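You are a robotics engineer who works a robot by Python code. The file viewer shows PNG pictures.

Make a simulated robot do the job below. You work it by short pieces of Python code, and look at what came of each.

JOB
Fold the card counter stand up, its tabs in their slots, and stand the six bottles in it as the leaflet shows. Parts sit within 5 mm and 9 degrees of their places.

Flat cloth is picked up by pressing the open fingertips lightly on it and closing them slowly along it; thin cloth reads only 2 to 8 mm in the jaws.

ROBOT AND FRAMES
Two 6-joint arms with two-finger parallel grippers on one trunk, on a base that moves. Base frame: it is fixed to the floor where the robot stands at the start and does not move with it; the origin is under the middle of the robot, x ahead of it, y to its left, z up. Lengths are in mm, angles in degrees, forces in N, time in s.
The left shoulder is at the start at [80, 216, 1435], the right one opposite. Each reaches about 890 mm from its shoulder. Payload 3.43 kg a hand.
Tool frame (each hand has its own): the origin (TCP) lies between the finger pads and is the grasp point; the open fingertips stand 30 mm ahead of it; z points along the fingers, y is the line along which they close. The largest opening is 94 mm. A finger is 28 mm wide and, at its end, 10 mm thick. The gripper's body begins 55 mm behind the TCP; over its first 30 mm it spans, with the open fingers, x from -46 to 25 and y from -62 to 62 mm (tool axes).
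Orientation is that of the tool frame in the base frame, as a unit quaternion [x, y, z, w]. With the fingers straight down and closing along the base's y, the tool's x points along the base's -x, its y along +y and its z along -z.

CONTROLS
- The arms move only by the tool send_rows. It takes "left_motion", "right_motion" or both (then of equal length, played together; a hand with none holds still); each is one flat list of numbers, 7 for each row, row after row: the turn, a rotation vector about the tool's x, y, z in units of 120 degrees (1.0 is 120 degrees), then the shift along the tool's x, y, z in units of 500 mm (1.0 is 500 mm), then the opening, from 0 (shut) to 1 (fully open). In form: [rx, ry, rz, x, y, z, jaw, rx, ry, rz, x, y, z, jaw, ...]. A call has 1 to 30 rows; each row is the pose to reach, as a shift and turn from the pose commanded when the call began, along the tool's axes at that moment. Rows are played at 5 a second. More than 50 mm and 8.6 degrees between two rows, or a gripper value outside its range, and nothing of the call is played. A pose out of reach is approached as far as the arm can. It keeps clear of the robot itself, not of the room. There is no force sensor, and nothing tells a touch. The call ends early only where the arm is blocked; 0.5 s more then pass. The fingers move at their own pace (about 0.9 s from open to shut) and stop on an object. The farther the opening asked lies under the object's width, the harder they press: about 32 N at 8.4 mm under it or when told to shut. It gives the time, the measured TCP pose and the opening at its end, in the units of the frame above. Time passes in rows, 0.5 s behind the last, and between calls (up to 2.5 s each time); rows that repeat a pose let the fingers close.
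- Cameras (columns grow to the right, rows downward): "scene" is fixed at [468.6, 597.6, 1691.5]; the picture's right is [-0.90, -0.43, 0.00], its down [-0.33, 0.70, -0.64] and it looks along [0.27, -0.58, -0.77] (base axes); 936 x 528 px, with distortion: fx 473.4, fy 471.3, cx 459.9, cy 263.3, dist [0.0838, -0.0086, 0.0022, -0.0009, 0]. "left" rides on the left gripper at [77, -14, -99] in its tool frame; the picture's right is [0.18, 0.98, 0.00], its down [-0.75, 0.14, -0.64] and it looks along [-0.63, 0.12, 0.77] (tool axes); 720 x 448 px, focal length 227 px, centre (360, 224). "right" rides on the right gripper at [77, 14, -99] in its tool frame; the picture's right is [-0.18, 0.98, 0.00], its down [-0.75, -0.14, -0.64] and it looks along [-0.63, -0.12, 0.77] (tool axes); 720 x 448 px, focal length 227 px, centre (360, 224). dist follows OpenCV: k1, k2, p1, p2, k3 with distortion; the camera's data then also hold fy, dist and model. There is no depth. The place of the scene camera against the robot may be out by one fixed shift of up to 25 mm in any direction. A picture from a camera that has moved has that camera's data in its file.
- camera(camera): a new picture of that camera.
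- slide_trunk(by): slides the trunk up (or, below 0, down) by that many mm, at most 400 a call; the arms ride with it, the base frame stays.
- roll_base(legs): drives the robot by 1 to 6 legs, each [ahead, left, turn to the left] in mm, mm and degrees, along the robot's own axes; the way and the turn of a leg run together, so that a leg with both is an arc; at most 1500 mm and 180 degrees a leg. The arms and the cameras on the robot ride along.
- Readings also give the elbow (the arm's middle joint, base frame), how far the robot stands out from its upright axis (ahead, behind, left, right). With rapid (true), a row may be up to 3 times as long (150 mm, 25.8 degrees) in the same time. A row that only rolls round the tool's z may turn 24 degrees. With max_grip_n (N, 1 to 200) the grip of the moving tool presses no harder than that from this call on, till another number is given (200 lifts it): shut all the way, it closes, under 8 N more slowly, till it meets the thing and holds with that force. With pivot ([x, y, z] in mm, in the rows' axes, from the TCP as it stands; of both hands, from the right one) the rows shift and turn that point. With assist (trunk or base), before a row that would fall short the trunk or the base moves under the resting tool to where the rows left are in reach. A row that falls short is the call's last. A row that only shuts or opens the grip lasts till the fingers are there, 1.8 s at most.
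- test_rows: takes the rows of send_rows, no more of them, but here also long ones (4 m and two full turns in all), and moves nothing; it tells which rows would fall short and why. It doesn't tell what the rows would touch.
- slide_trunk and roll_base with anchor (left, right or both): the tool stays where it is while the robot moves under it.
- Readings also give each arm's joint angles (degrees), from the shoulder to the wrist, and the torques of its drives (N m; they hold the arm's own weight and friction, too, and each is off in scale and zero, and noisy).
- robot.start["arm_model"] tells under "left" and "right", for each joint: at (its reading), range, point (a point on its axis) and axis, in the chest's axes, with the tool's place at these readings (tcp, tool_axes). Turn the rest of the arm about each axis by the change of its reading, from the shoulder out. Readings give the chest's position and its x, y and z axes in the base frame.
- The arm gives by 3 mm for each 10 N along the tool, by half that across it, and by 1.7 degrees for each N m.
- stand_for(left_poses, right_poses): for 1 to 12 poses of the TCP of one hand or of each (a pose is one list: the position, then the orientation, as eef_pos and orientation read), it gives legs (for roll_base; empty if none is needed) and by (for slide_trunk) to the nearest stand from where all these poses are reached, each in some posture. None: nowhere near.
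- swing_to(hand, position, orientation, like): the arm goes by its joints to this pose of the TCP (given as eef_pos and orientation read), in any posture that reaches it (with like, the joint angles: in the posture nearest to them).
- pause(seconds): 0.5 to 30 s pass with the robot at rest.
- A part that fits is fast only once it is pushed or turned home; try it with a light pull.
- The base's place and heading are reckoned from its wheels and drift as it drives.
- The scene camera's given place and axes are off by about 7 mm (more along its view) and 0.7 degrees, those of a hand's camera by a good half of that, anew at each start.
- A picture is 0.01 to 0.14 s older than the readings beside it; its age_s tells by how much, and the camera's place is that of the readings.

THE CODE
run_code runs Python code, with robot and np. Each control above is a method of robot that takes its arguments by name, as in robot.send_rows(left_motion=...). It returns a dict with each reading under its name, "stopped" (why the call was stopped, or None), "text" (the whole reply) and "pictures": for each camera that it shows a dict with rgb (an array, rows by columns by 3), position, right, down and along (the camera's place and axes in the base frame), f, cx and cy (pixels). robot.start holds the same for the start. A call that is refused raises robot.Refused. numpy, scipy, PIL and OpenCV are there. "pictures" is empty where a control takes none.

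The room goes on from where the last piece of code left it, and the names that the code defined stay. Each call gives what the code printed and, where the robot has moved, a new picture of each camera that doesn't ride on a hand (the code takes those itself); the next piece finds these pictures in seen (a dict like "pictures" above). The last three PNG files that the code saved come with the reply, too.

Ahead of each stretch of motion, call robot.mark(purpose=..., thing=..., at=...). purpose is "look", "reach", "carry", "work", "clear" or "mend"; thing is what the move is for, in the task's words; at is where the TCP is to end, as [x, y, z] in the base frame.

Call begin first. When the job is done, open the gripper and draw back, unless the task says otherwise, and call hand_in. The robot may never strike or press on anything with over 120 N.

Request:
begin()

```text
The code runs in /workdir/runs/start0.
clock: 0.0
left_eef_pos: [529.9, 262.7, 970.4]
left_orientation: [0.0, 1.0, 0.0, 0.001]
left_gripper_width: 94.0
left_joint angles: [6.0, 17.0, 0.0, 93.6, 0.0, -110.6, -6.0]
left_joint torques: [-0.36, 14.63, -0.13, 7.23, 0.03, -0.15, 0.1]
left_elbow: [219.2, 230.9, 1099.8]
right_eef_pos: [447.5, -107.9, 970.6]
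right_orientation: [0.0, 1.0, -0.001, -0.001]
right_gripper_width: 93.6
right_joint angles: [-16.4, 6.7, 0.0, 107.7, 0.0, -114.3, 16.4]
right_joint torques: [-0.29, 10.91, -1.0, 6.98, -0.02, 0.09, 0.05]
right_elbow: [158.7, -194.0, 1080.0]
trunk travel left (down, up): [-766.0, 74.0]
robot x, y, heading: [1.3, -1.1, 0.1]
stands out: [575.0, 332.0, 325.0, 304.0]
chest position: [0.6, 0.5, 1435.2]
chest axes: [[1.0, 0.0, -0.0002], [0.0, 1.0, 0.0], [0.0002, 0.0, 1.0]]
at 0 s; pictures: scene
```

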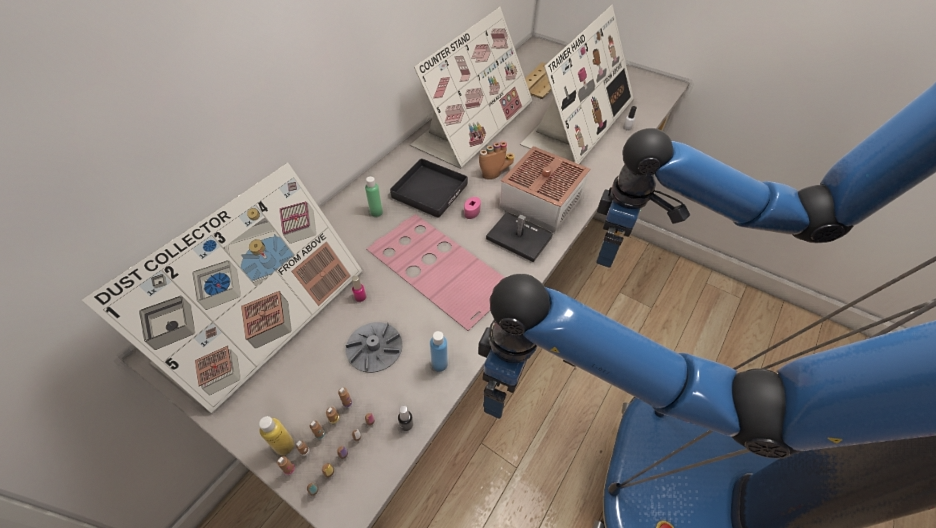

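```python
from PIL import Image
import cv2, os
print(robot.start.keys())
print(robot.start['arm_model'])
print(robot.start['text'])
P={}
for c in ['scene','left','right']:
    r=robot.camera(camera=c)
    P[c]=r['pictures'][c]
    print({k:(v if k!='rgb' else v.shape) for k,v in P[c].items()})
im=Image.fromarray(P['scene']['rgb'])
im.crop((400,0,560,180)).resize((1120,1260),Image.LANCZOS).save('a.png')
Image.fromarray(P['left']['rgb']).resize((1440,896),Image.LANCZOS).save('b.png')
Image.fromarray(P['right']['rgb']).resize((1440,896),Image.LANCZOS).save('c.png')
```

```text
dict_keys(['stopped', 'text', 'clock', 'left_eef_pos', 'left_orientation', 'left_gripper_width', 'left_joint angles', 'left_joint torques', 'left_elbow', 'right_eef_pos', 'right_orientation', 'right_gripper_width', 'right_joint angles', 'right_joint torques', 'right_elbow', 'trunk travel left (down, up)', 'robot x, y, heading', 'stands out', 'chest position', 'chest axes', 'pictures', 'arm_model'])
{'left': {'at': [6.03, 17.01, 0.0, 93.62, 0.0, -110.63, -6.03], 'range': [[-107.0, 107.0], [-66.0, 124.0], [0.0, 0.0], [2.0, 147.0], [-164.0, 164.0], [-115.0, 115.0], [-172.0, 172.0]], 'point': [[79.7, 215.6, 102.1], [79.7, 215.6, 0.2], [111.3, 218.9, -103.7], [220.4, 230.5, -335.5], [327.9, 241.8, -334.3], [528.9, 263.1, -258.2], [528.9, 263.1, -328.2]], 'axis': [[-0.0002, 0.0, 1.0], [0.1051, -0.9945, 0.0], [0.0, 0.0, 0.0], [0.1051, -0.9945, 0.0], [-0.9306, -0.0983, -0.3525], [0.1051, -0.9945, -0.0001], [-0.0002, -0.0001, 1.0]], 'slides': [False, False, False, False, False, False, False], 'tcp': [528.9, 263.1, -463.2], 'tool_axes': [[-1.0, 0.0, -0.0002], [0.0, 1.0, 0.0001], [0.0002, 0.0001, -1.0]]}, 'right': {'at': [-16.36, 6.68, 0.0, 107.66, 0.0, -114.34, 16.36], 'range': [[-107.0, 107.0], [-66.0, 124.0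], [0.0, 0.0], [2.0, 147.0], [-164.0, 164.0], [-115.0, 115.0], [-172.0, 172.0]], 'point': [[79.7, -215.7, 102.1], [79.7, -215.7, 0.2], [91.8, -212.1, -107.8], [155.5, -193.4, -355.4], [259.0, -163.1, -347.3], [447.7, -107.7, -258.2], [447.7, -107.7, -328.2]], 'axis': [[0.0002, 0.0, -1.0], [0.2816, -0.9595, 0.0], [0.0, 0.0, 0.0], [0.2816, -0.9595, 0.0], [0.8742, 0.2566, 0.4123], [0.2816, -0.9595, 0.0001], [0.0003, 0.0, -1.0]], 'slides': [False, False, False, False, False, False, False], 'tcp': [447.8, -107.7, -463.2], 'tool_axes': [[-1.0, 0.0001, -0.0003], [0.0001, 1.0, 0.0], [0.0003, 0.0, -1.0]]}}
clock: 0.0
left_eef_pos: [529.9, 262.7, 970.4]
left_orientation: [0.0, 1.0, 0.0, 0.001]
left_gripper_width: 94.0
left_joint angles: [6.0, 17.0, 0.0, 93.6, 0.0, -110.6, -6.0]
left_joint torques: [-0.36, 14.63, -0.13, 7.23, 0.03, -0.15, 0.1]
left_elbow: [219.2, 230.9, 1099.8]
right_eef_pos: [447.5, -107.9, 970.6]
right_orientation: [0.0, 1.0, -0.001, -0.001]
right_gripper_width: 93.6
right_joint angles: [-16.4, 6.7, 0.0, 107.7, 0.0, -114.3, 16.4]
right_joint torques: [-0.29, 10.91, -1.0, 6.98, -0.02, 0.09, 0.05]
right_elbow: [158.7, -194.0, 1080.0]
trunk travel left (down, up): [-766.0, 74.0]
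robot x, y, heading: [1.3, -1.1, 0.1]
stands out: [575.0, 332.0, 325.0, 304.0]
chest position: [0.6, 0.5, 1435.2]
chest axes: [[1.0, 0.0, -0.0002], [0.0, 1.0, 0.0], [0.0002, 0.0, 1.0]]
{'position': array([ 468.6,  597.6, 1691.5]), 'right': array([-0.9048, -0.4259,  0.    ]), 'down': array([-0.3285,  0.6979, -0.6365]), 'along': array([ 0.2711, -0.5758, -0.7713]), 'f': 473.4, 'cx': 459.9, 'cy': 263.3, 'fy': 471.3, 'dist': array([ 0.0838, -0.0086,  0.0022, -0.0009,  0.    ]), 'model': 'radial', 'age_s': 0.054, 'rgb': (528, 936, 3)}
{'position': array([ 452.2,  250. , 1071.6]), 'right': array([-0.1849,  0.9828, -0.0015]), 'down': array([0.7528, 0.1426, 0.6427]), 'along': array([ 0.6318,  0.1177, -0.7661]), 'f': 226.6, 'cx': 360.0, 'cy': 224.0, 'age_s': 0.021, 'rgb': (448, 720, 3)}
{'position': array([ 371.1,  -92.8, 1070. ]), 'right': array([ 1.831e-01,  9.831e-01, -3.000e-04]), 'down': array([ 0.754 , -0.1402,  0.6418]), 'along': array([ 0.6309, -0.1177, -0.7669]), 'f': 226.6, 'cx': 360.0, 'cy': 224.0, 'age_s': 0.039, 'rgb': (448, 720, 3)}
at 0 s; pictures: a.png, b.png, c.png
```

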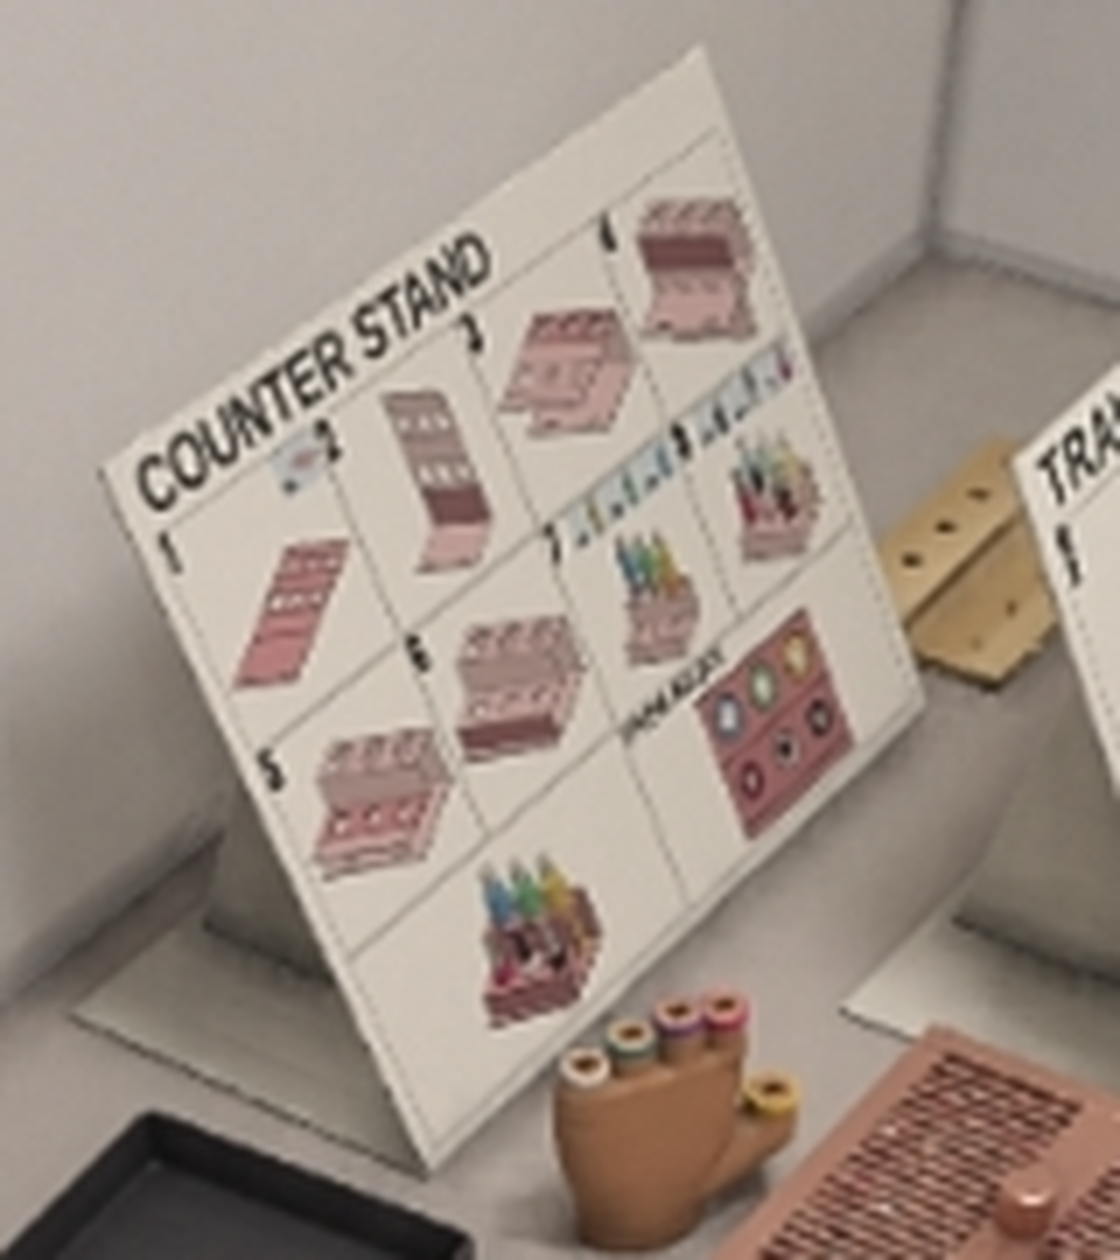

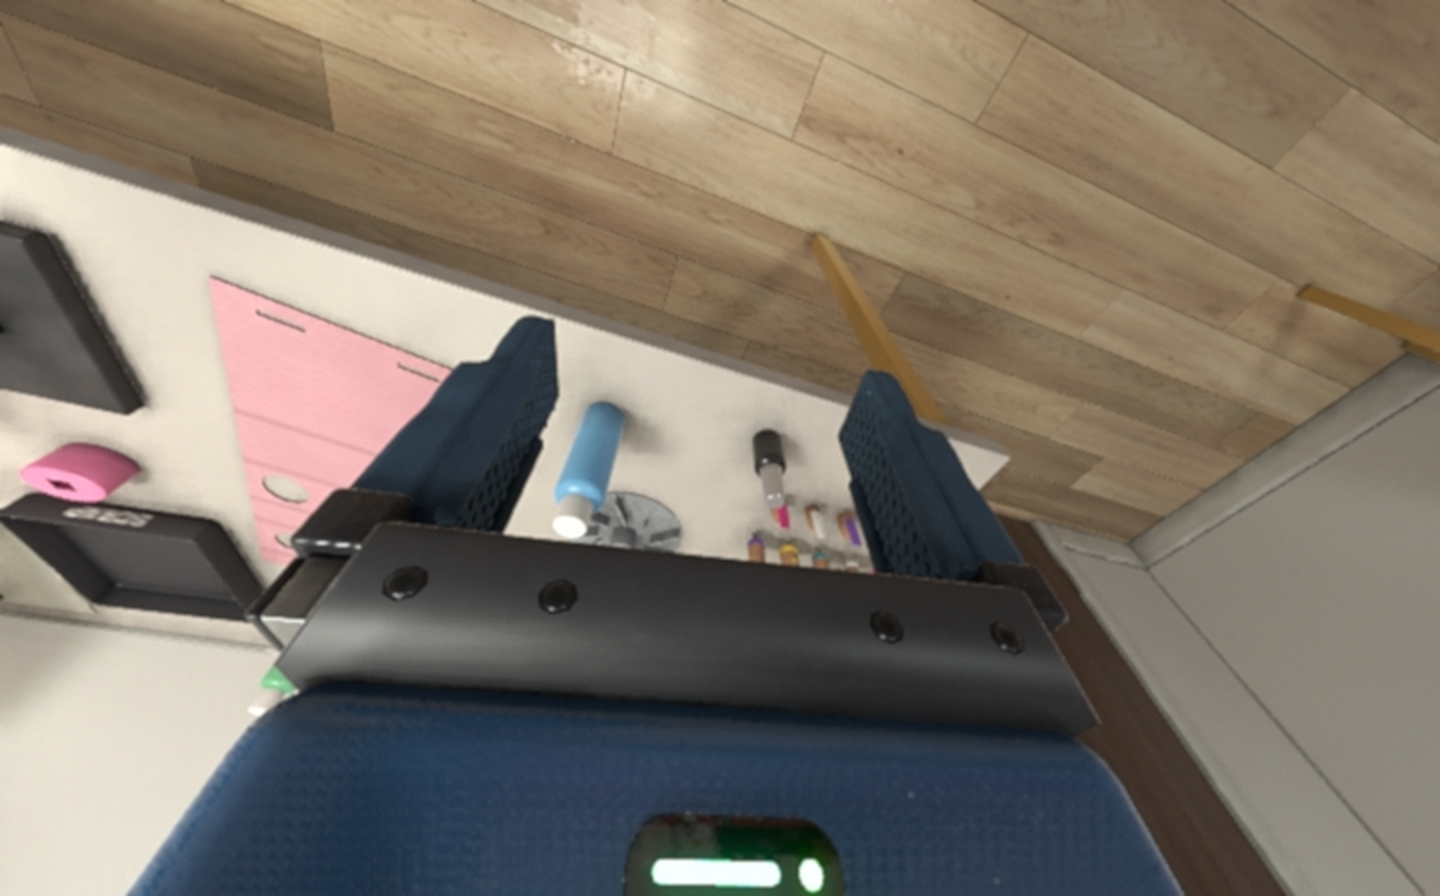

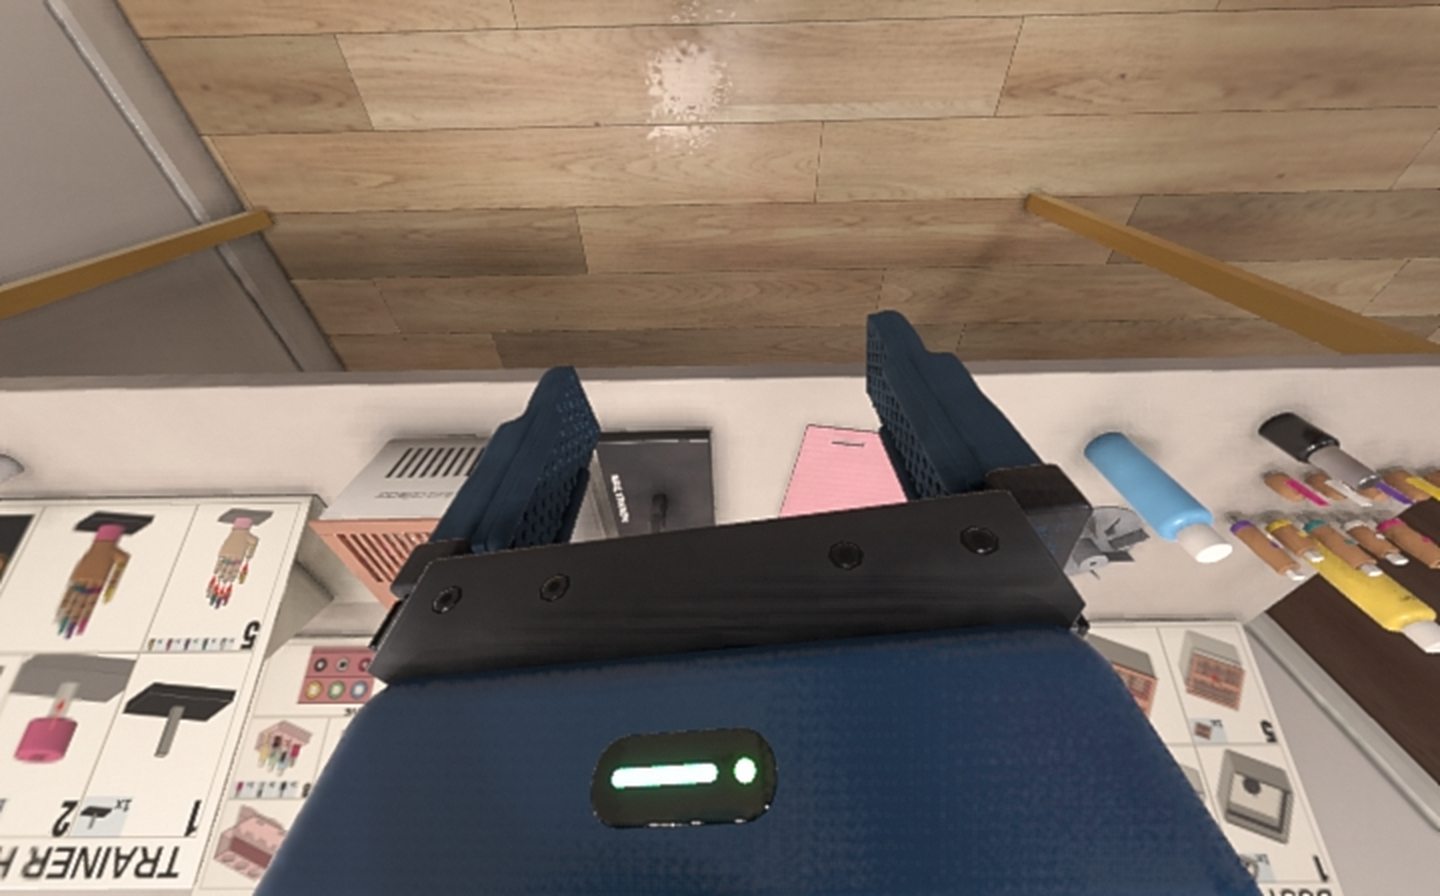

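```python
from scipy.spatial.transform import Rotation as Rot
def avg(c,n=6):
    ps=[robot.camera(camera=c)['pictures'][c] for _ in range(n)]
    p=dict(ps[-1]); p['rgb']=np.mean([q['rgb'].astype(float) for q in ps],0).round().astype(np.uint8)
    return p
def Kof(p):
    return np.array([[p['f'],0,p['cx']],[0,p.get('fy',p['f']),p['cy']],[0,0,1.]])
def ray(p,u,v):
    d=p.get('dist')
    if d is not None:
        xy=cv2.undistortPoints(np.array([[[u,v]]],float),Kof(p),np.array(d,float))[0,0]
    else: xy=np.array([(u-p['cx'])/p['f'],(v-p['cy'])/p['f']])
    r=xy[0]*np.array(p['right'])+xy[1]*np.array(p['down'])+np.array(p['along'])
    return r/np.linalg.norm(r)
def onz(p,u,v,z):
    r=ray(p,u,v); o=np.array(p['position']); return o+r*(z-o[2])/r[2]
def proj(p,X):
    X=np.atleast_2d(np.array(X,float))-np.array(p['position'])
    c=np.stack([X@np.array(p['right']),X@np.array(p['down']),X@np.array(p['along'])],1)
    d=p.get('dist'); d=np.zeros(5) if d is None else np.array(d,float)
    return cv2.projectPoints(c,np.zeros(3),np.zeros(3),Kof(p),d)[0][:,0]
def tri(obs):
    A=np.zeros((3,3));b=np.zeros(3)
    for p,u,v in obs:
        r=ray(p,u,v);M=np.eye(3)-np.outer(r,r);A+=M;b+=M@np.array(p['position'])
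    X=np.linalg.solve(A,b)
    return X,[np.round(proj(p,X)[0]-[u,v],1) for p,u,v in obs]
from PIL import ImageDraw
def crop(p,box,s,name,grid=None,pts=None,rot=False):
    x0,y0,x1,y1=box
    im=Image.fromarray(p['rgb']).crop(box).resize(((x1-x0)*s,(y1-y0)*s),Image.BICUBIC)
    d=ImageDraw.Draw(im)
    if grid:
        for x in range((x0//grid+1)*grid,x1,grid):
            d.line([((x-x0+.5)*s,0),((x-x0+.5)*s,8)],fill=(255,0,0)); d.text(((x-x0+.5)*s+2,8),str(x),fill=(255,0,0))
        for y in range((y0//grid+1)*grid,y1,grid):
            d.line([(0,(y-y0+.5)*s),(8,(y-y0+.5)*s)],fill=(255,0,0)); d.text((10,(y-y0+.5)*s-5),str(y),fill=(255,0,0))
    if pts is not None:
        for u,v in pts:
            U,V=(u-x0+.5)*s,(v-y0+.5)*s
            d.ellipse([U-2,V-2,U+2,V+2],fill=(0,255,0))
    if rot: im=im.rotate(180)
    im.save(name)
S0=avg('scene',8); L0=avg('left'); R0=avg('right')
crop(S0,(350,170,530,340),7,'a.png',10)
crop(S0,(240,260,480,510),5,'b.png',10)
crop(S0,(470,40,700,270),5,'c.png',10)
```

```text
at 0 s; pictures: a.png, b.png, c.png
```

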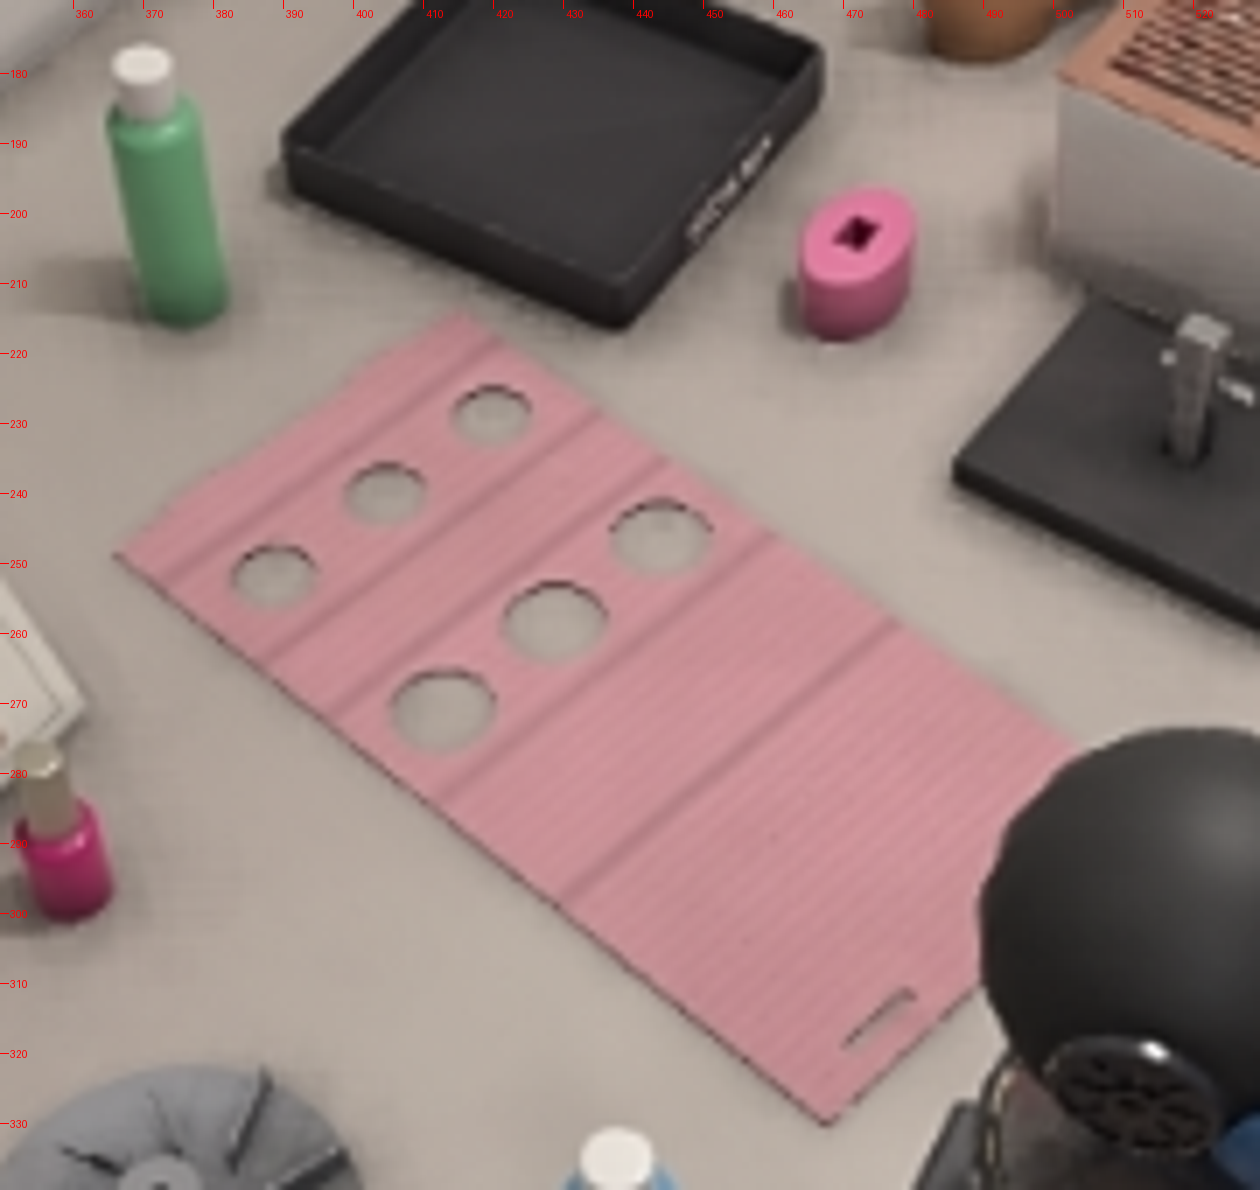

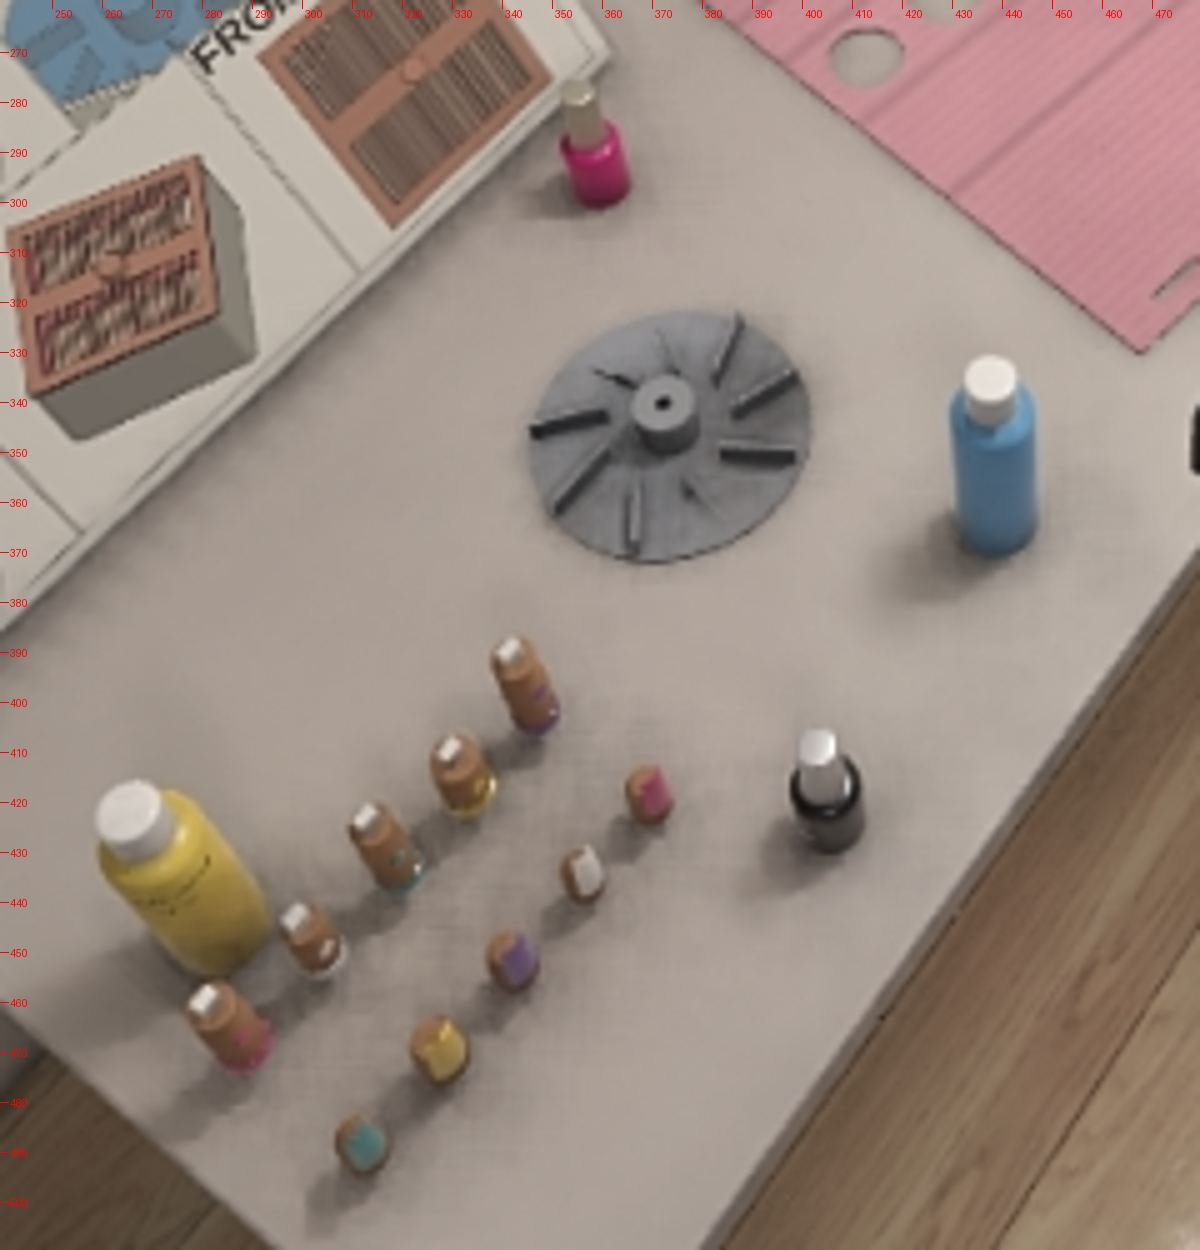

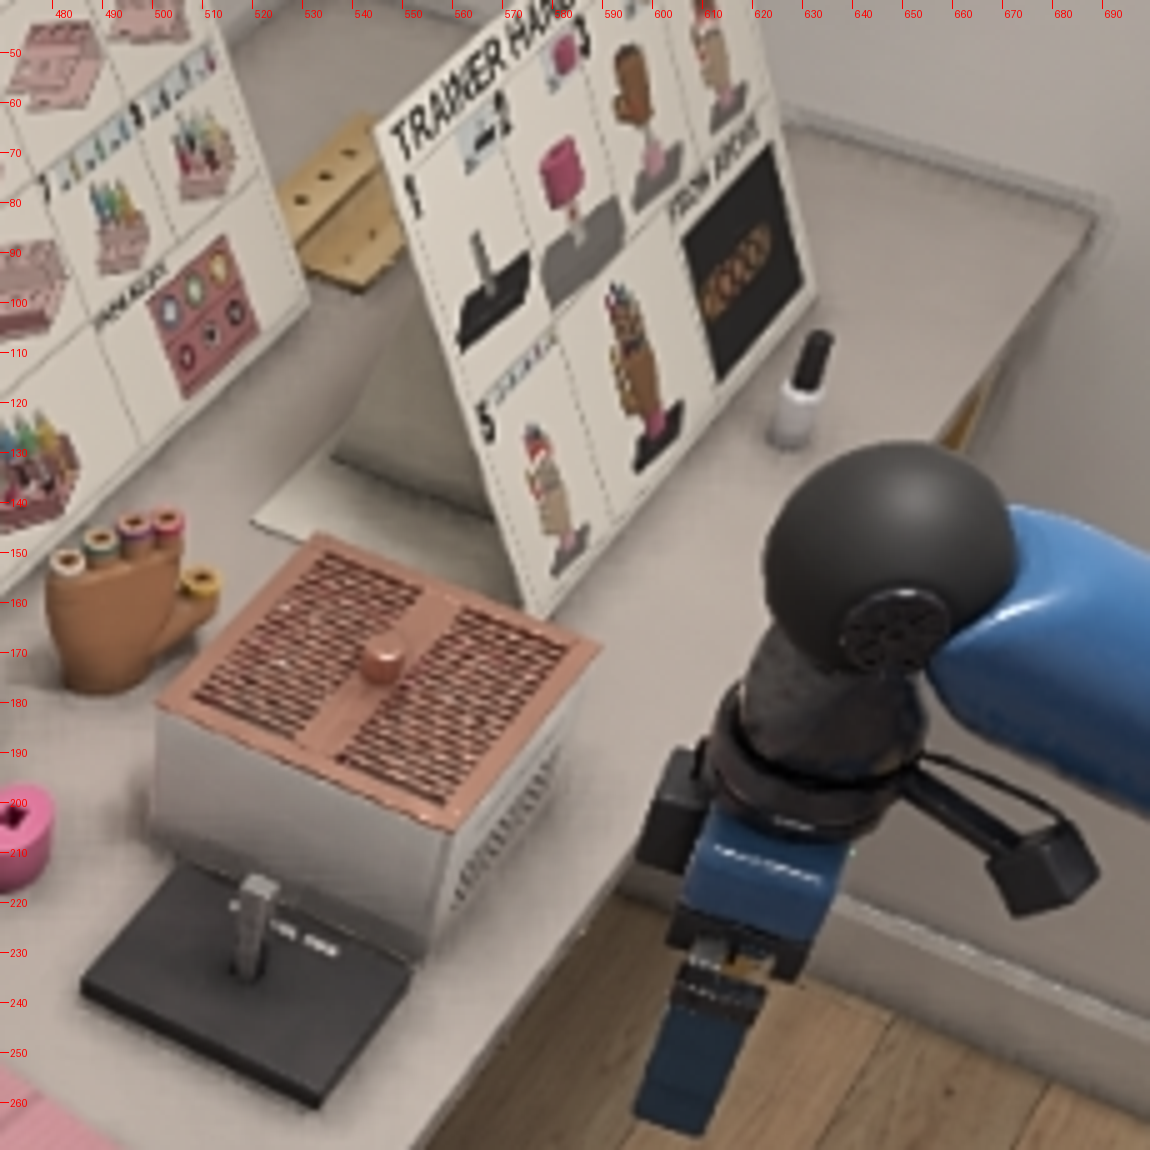

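```python
crop(L0,(80,110,330,300),5,'a.png',10)
crop(R0,(370,170,720,340),4,'b.png',10)
crop(R0,(90,300,210,448),8,'c.png',10,rot=True)
print(tri([(L0,105.2,137.6),(R0,403.8,212.7)]))
print(tri([(L0,284.7,261),(R0,606.7,275.7),(S0,437.7,335.2)]))
print(tri([(L0,284.7,261),(R0,606.7,275.7)]))
```

```text
(array([615.57182216, -62.96999823, 765.42519595]), [array([ 0.8, -2.8]), array([-0.1,  2.3])])
(array([699.4300426 , 191.61556213, 878.11956993]), [array([-3. ,  3.7]), array([-6.7,  8. ]), array([3.7, 9.3])])
(array([688.04116159, 196.34554753, 877.02611456]), [array([ 0.7, -2.2]), array([0.4, 2.1])])
at 0 s; pictures: a.png, b.png, c.png
```

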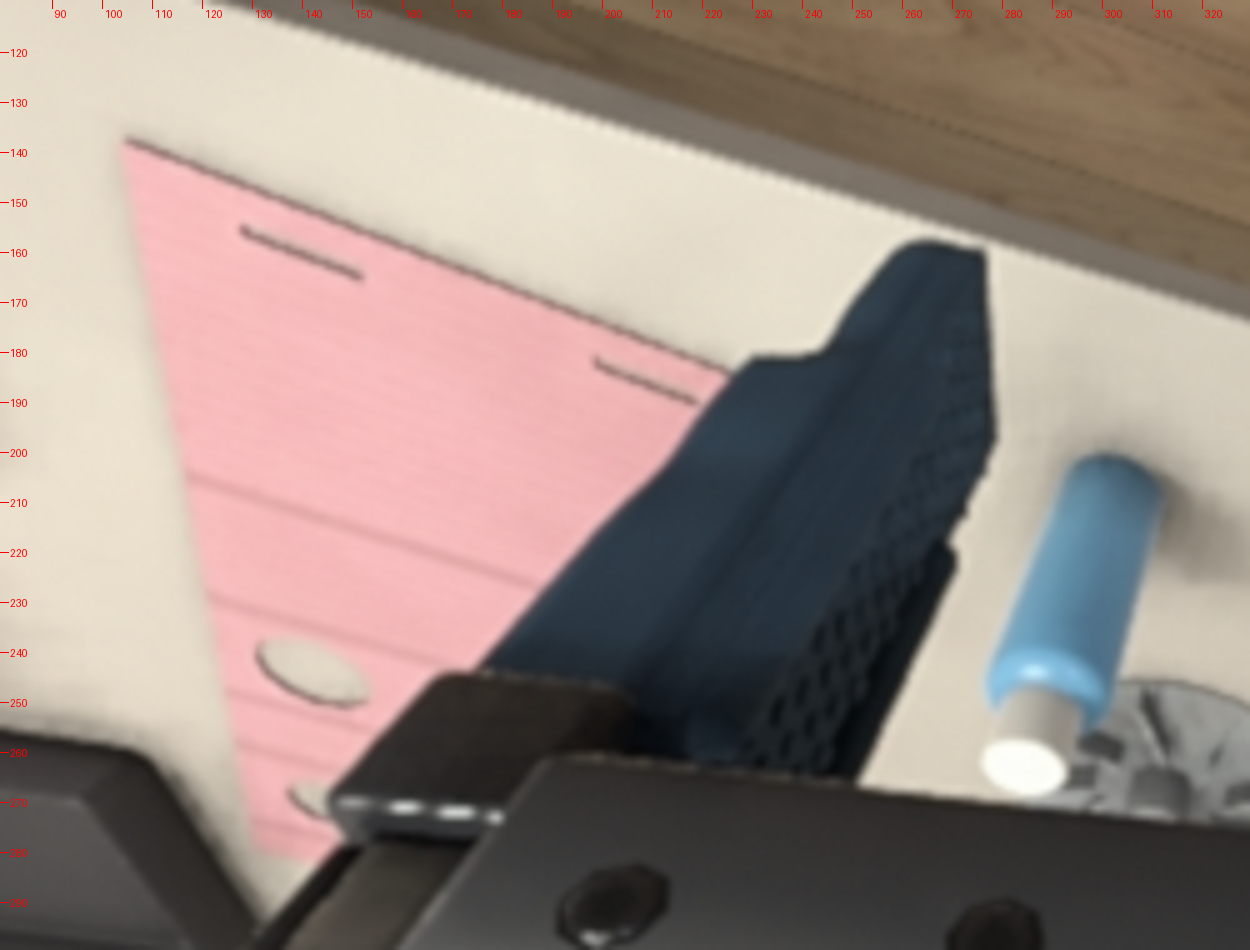

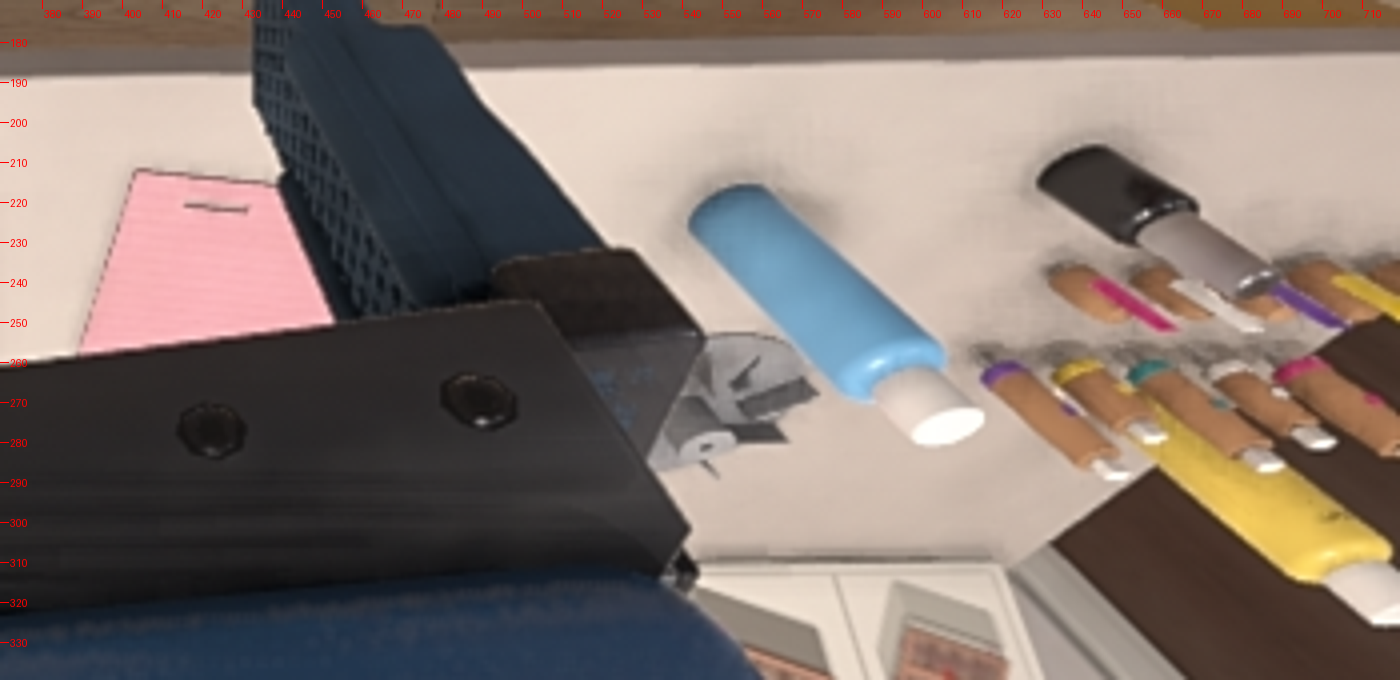

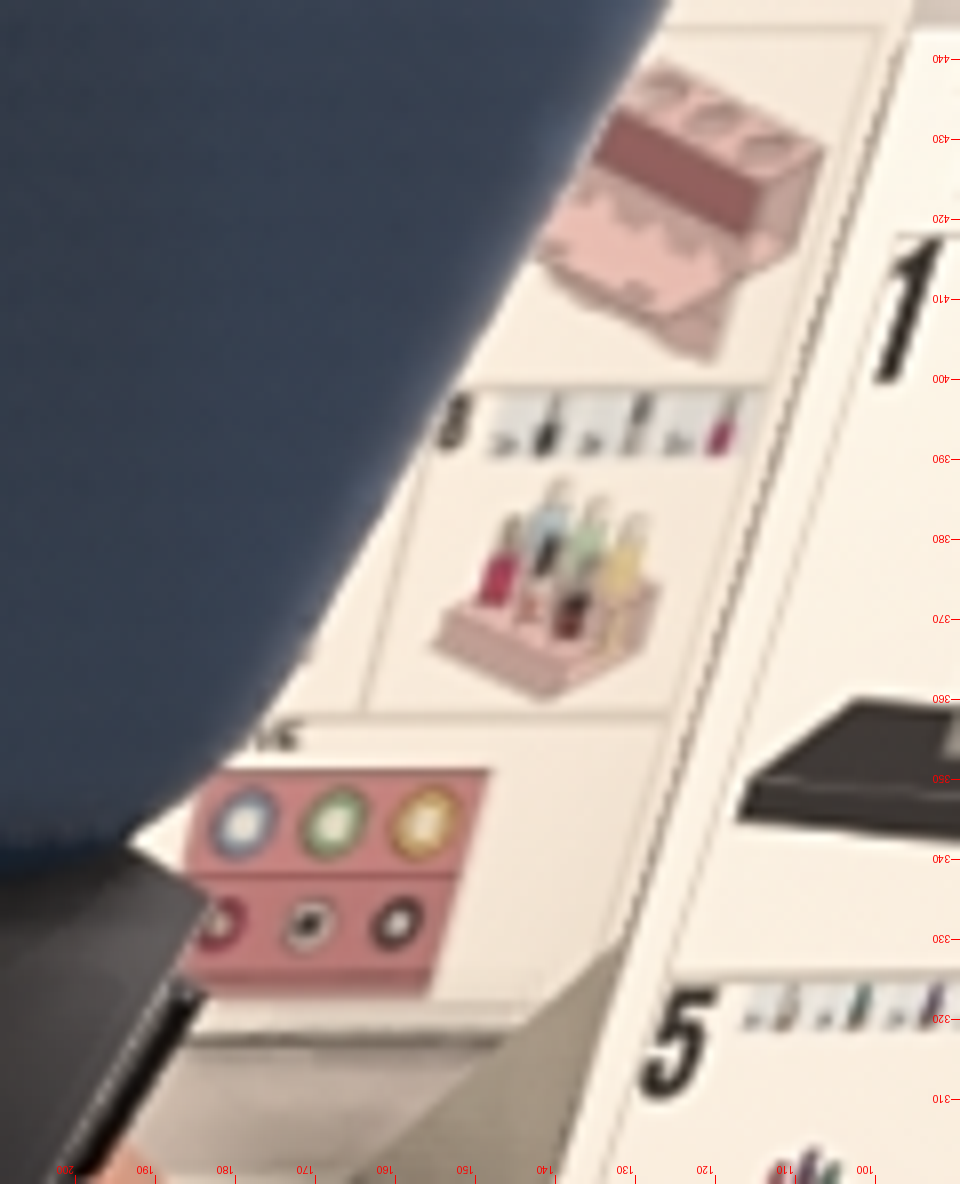

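```python
def ortho(p,z,xr,yr,s,name=None,grid=50):
    # image: up = +x, left = +y
    xs=np.arange(xr[1],xr[0],-1/s); ys=np.arange(yr[1],yr[0],-1/s)
    Y,X=np.meshgrid(ys,xs)
    Pn=np.stack([X.ravel(),Y.ravel(),np.full(X.size,z)],1)-np.array(p['position'])
    c=np.stack([Pn@np.array(p['right']),Pn@np.array(p['down']),Pn@np.array(p['along'])],1)
    x=c[:,0]/np.maximum(c[:,2],1e-3);y=c[:,1]/np.maximum(c[:,2],1e-3)
    d=p.get('dist')
    if d is not None:
        r2=x*x+y*y;k=1+d[0]*r2+d[1]*r2*r2+d[4]*r2**3
        x,y=x*k+2*d[2]*x*y+d[3]*(r2+2*x*x),y*k+d[2]*(r2+2*y*y)+2*d[3]*x*y
    u=(x*p['f']+p['cx']).reshape(X.shape).astype(np.float32);v=(y*p.get('fy',p['f'])+p['cy']).reshape(X.shape).astype(np.float32)
    im=Image.fromarray(cv2.remap(p['rgb'],u,v,cv2.INTER_CUBIC))
    if grid:
        dr=ImageDraw.Draw(im)
        for gx in range(int(np.ceil(xr[0]/grid))*grid,int(xr[1])+1,grid):
            for gy in range(int(np.ceil(yr[0]/grid))*grid,int(yr[1])+1,grid):
                U,V=(yr[1]-gy)*s,(xr[1]-gx)*s
                dr.line([U-3,V,U+3,V],fill=(255,0,0));dr.line([U,V-3,U,V+3],fill=(255,0,0))
            dr.text((2,(xr[1]-gx)*s-10),str(gx),fill=(255,0,0))
        for gy in range(int(np.ceil(yr[0]/grid))*grid,int(yr[1])+1,grid):
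            dr.text(((yr[1]-gy)*s+2,2),str(gy),fill=(255,0,0))
    if name: im.save(name)
    return im
ortho(S0,763,(450,1300),(-1100,700),0.85,'a.png',100)
ortho(L0,763,(550,1050),(-300,550),1.6,'b.png',50)
ortho(S0,763,(550,1050),(-300,550),1.6,'c.png',50)
```

```text
at 0 s; pictures: a.png, b.png, c.png
```

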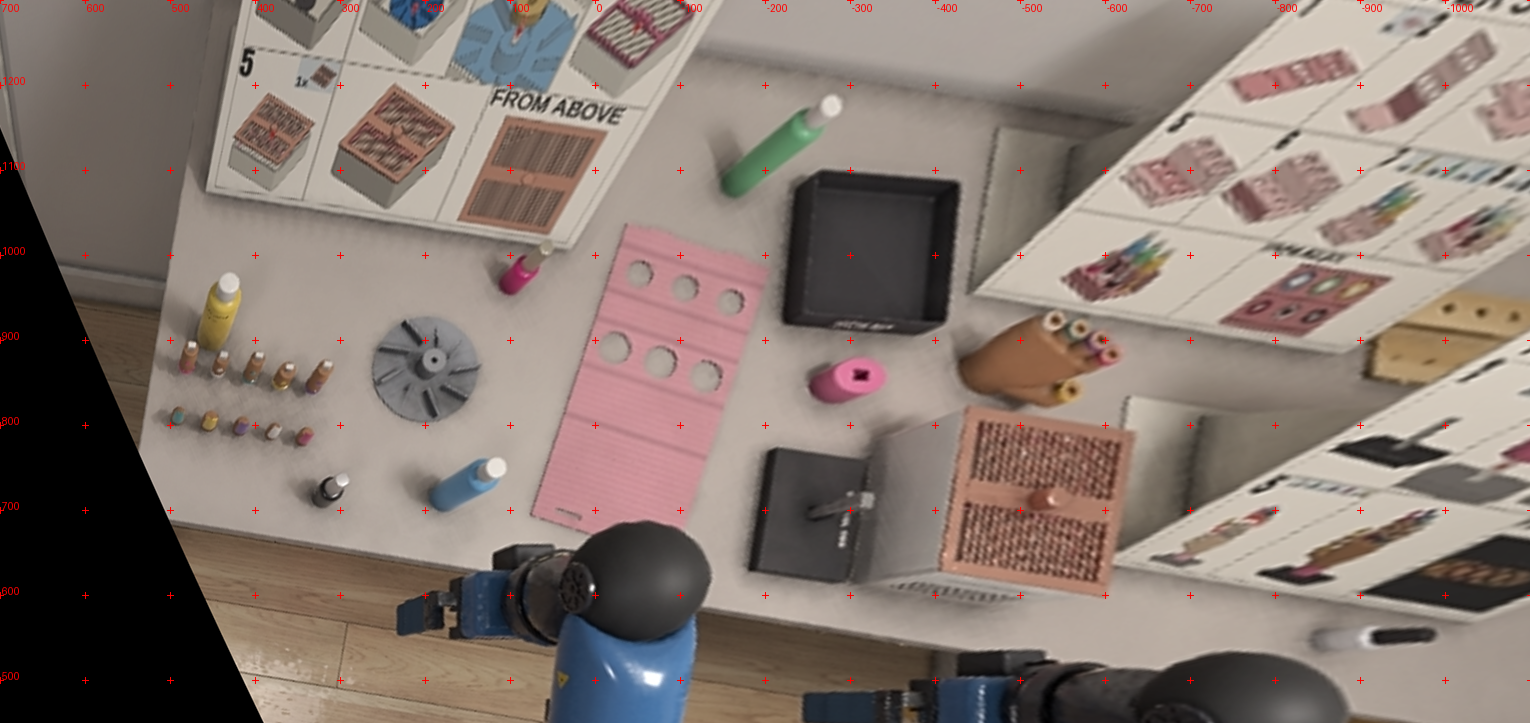

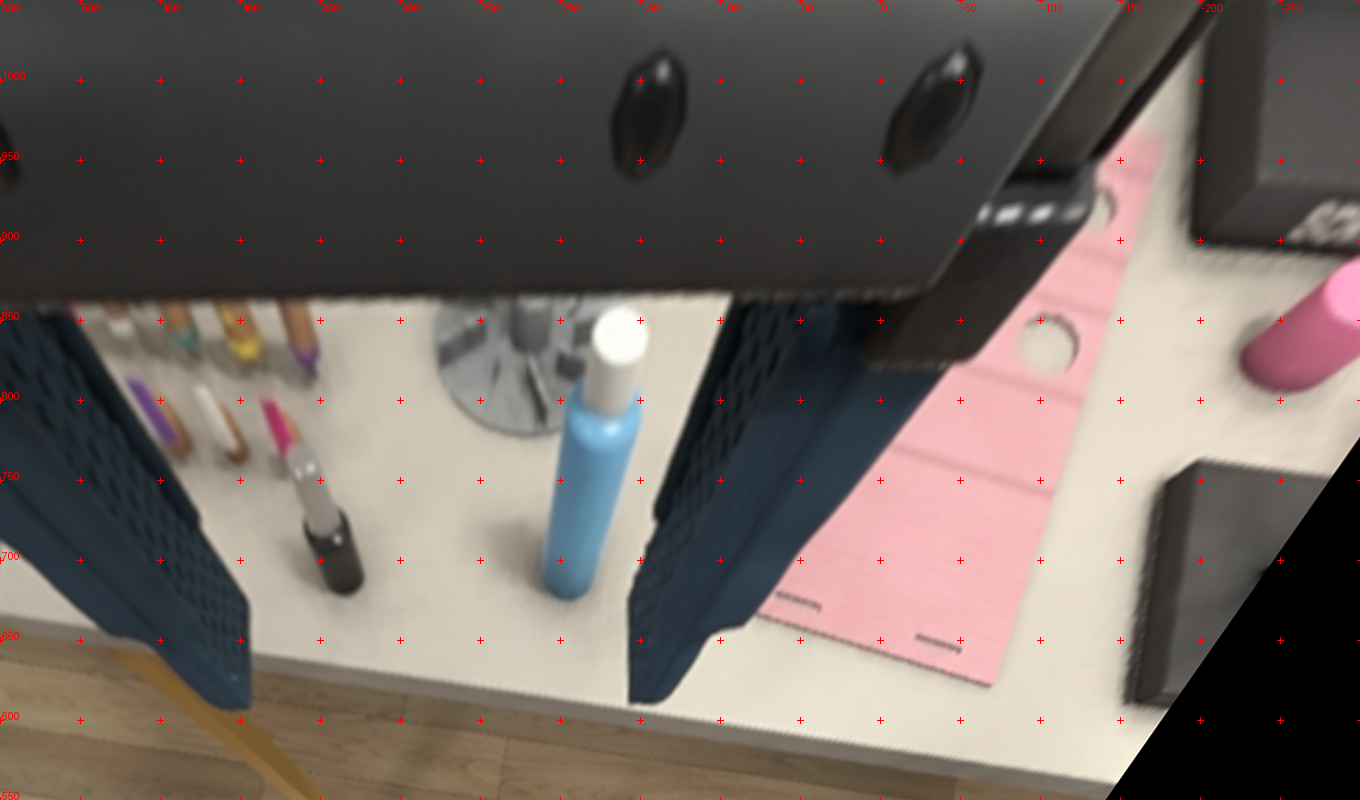

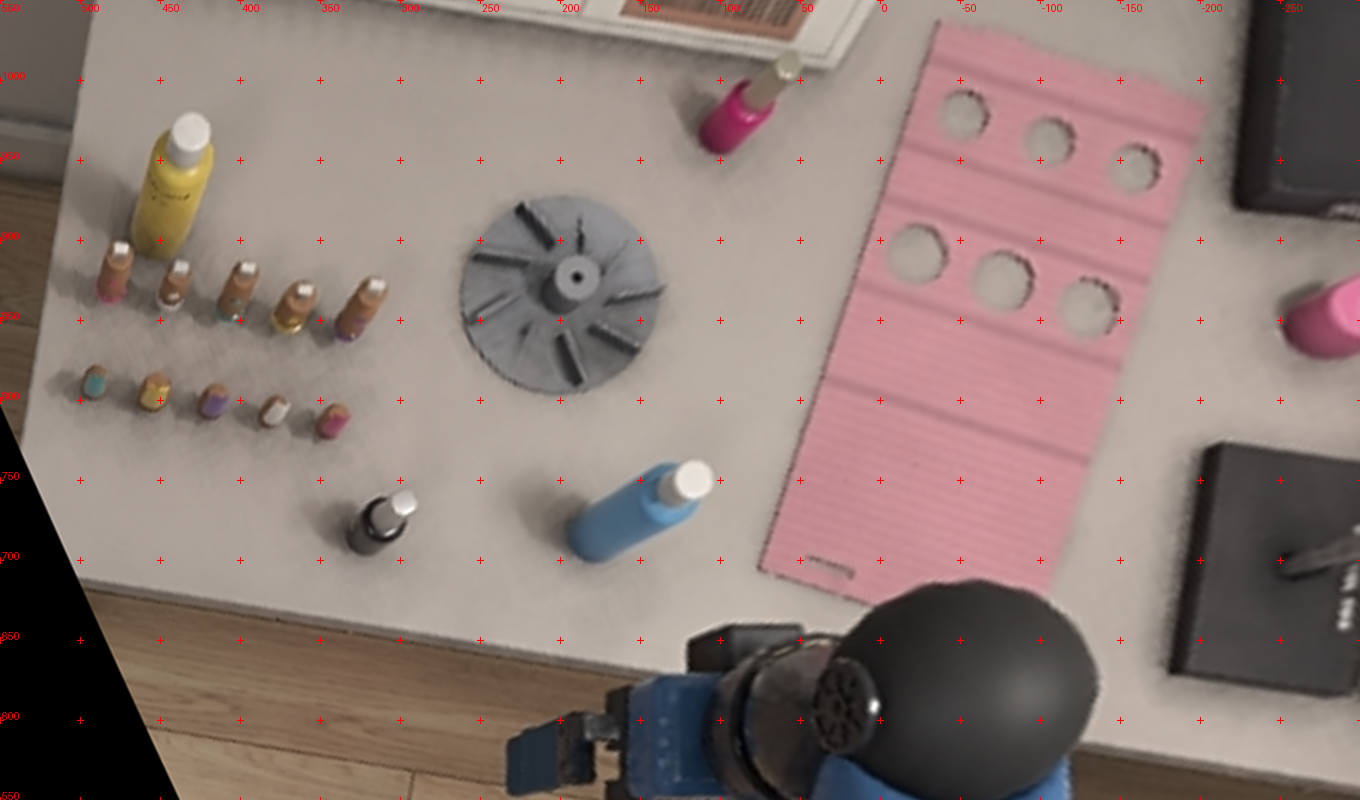

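```python
from scipy.optimize import least_squares
AM=robot.start['arm_model']
def fk(side,q,allpts=False):
    m=AM[side]; R=np.eye(3); t=np.zeros(3); pts=[]
    for i in range(7):
        a=np.array(m['axis'][i],float); p=np.array(m['point'][i],float)
        pts.append(R@p+t)
        if np.linalg.norm(a)<.5: continue
        Ri=Rot.from_rotvec(a/np.linalg.norm(a)*np.radians(q[i]-m['at'][i])).as_matrix()
        t=t+R@(p-Ri@p); R=R@Ri
    P_=R@np.array(m['tcp'])+t; Rt=R@np.array(m['tool_axes']).T
    return (P_,Rt,pts) if allpts else (P_,Rt)
def Rz(a): return Rot.from_euler('z',a,degrees=True).as_matrix()
def Rx(a): return Rot.from_euler('x',a,degrees=True).as_matrix()
def Ry(a): return Rot.from_euler('y',a,degrees=True).as_matrix()
IDX=[0,1,3,4,5,6]
def ik(side,p,R,chest,q0=None,tries=1):
    cp,cR=chest; pl=cR.T@(np.array(p)-cp); Rl=cR.T@R
    rg=np.array(AM[side]['range'])[IDX]; best=None; rs=np.random.RandomState(0)
    def f(x):
        q=np.zeros(7);q[IDX]=x;a,b=fk(side,q)
        return np.r_[a-pl,200*Rot.from_matrix(b@Rl.T).as_rotvec()]
    for k in range(tries):
        x0=np.array(q0 if q0 is not None else AM[side]['at'])[IDX] if k==0 else rs.uniform(rg[:,0],rg[:,1])
        s=least_squares(f,np.clip(x0,rg[:,0]+.1,rg[:,1]-.1),bounds=(rg[:,0],rg[:,1]),max_nfev=60)
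        e=np.linalg.norm(s.fun)
        if best is None or e<best[1]-.5: 
            q=np.zeros(7);q[IDX]=s.x;best=(q,e)
        if best[1]<1: break
    return best
print(fk('left',robot.start['left_joint angles']))
for nm,uv in dict(a=(608,490),b=(630,405),c=(612,520)).items():
    print(nm,[np.round(onz(S0,*uv,z)) for z in (100,200,300)])
# card features in scene picture
F=dict(nl=(467.2,329.6),c1l=(428.5,298.3),c1r=(477.5,258),c2l=(412,284.5),c2r=(459.7,245.3),c3l=(396.5,271.7),c3r=(444.5,234.7),c4l=(387,263.7),c4r=(435,228),c5l=(373,253),c5r=(421,217.5),fl=(365.8,248.5),fr=(415.5,213.7),h1=(412.7,271),h2=(428.7,258),h3=(443.9,246),g1=(388.6,251.7),g2=(404.6,239.9),g3=(419.7,228.6))
for k,uv in F.items(): print(k,np.round(onz(S0,*uv,765),1))
Image.fromarray(S0['rgb']).crop((560,150,936,528)).resize((1128,1134),Image.BICUBIC).save('a.png')
# rectified leaflet
src=np.float32([[414,67],[500,6],[532,101],[461,167]]); W,H=1200,1080
M=cv2.getPerspectiveTransform(src,np.float32([[0,0],[W,0],[W,H],[0,H]]))
Image.fromarray(cv2.warpPerspective(S0['rgb'],M,(W,H),flags=cv2.INTER_LANCZOS4)).save('b.png')
```

```text
(array([ 528.90675483,  262.8629388 , -463.38712421]), array([[-1.00000000e+00,  5.23552634e-08,  2.00052364e-04],
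       [ 5.23604937e-08,  1.00000000e+00,  9.99999619e-05],
       [-2.00052359e-04,  9.99999724e-05, -1.00000000e+00]]))
a [array([233.,  33., 100.]), array([247.,  69., 200.]), array([262., 104., 300.])]
b [array([ 227., -266.,  100.]), array([ 243., -212.,  200.]), array([ 258., -158.,  300.])]
c [array([204., 108., 100.]), array([221., 138., 200.]), array([237., 169., 300.])]
nl [695.8  76.1 765. ]
c1l [815.7  36.3 765. ]
c1r [ 761.  -129.3  765. ]
c2l [871.4  16.8 765. ]
c2r [ 820.9 -149.4  765. ]
c3l [925.8  -2.  765. ]
c3r [ 873.8 -166.6  765. ]
c4l [960.6 -14.4 765. ]
c4r [ 908.1 -177.9  765. ]
c5l [1011.5  -30.1  765. ]
c5r [ 961.2 -197.2  765. ]
fl [1036.6  -35.4  765. ]
fr [ 982.1 -203.8  765. ]
h1 [890.4 -21.1 765. ]
h2 [874. -76. 765.]
h3 [ 857.2 -129.6  765. ]
g1 [977.6 -51.  765. ]
g2 [ 960.8 -104.7  765. ]
g3 [ 944.4 -158.3  765. ]
at 0 s; pictures: a.png, b.png
```

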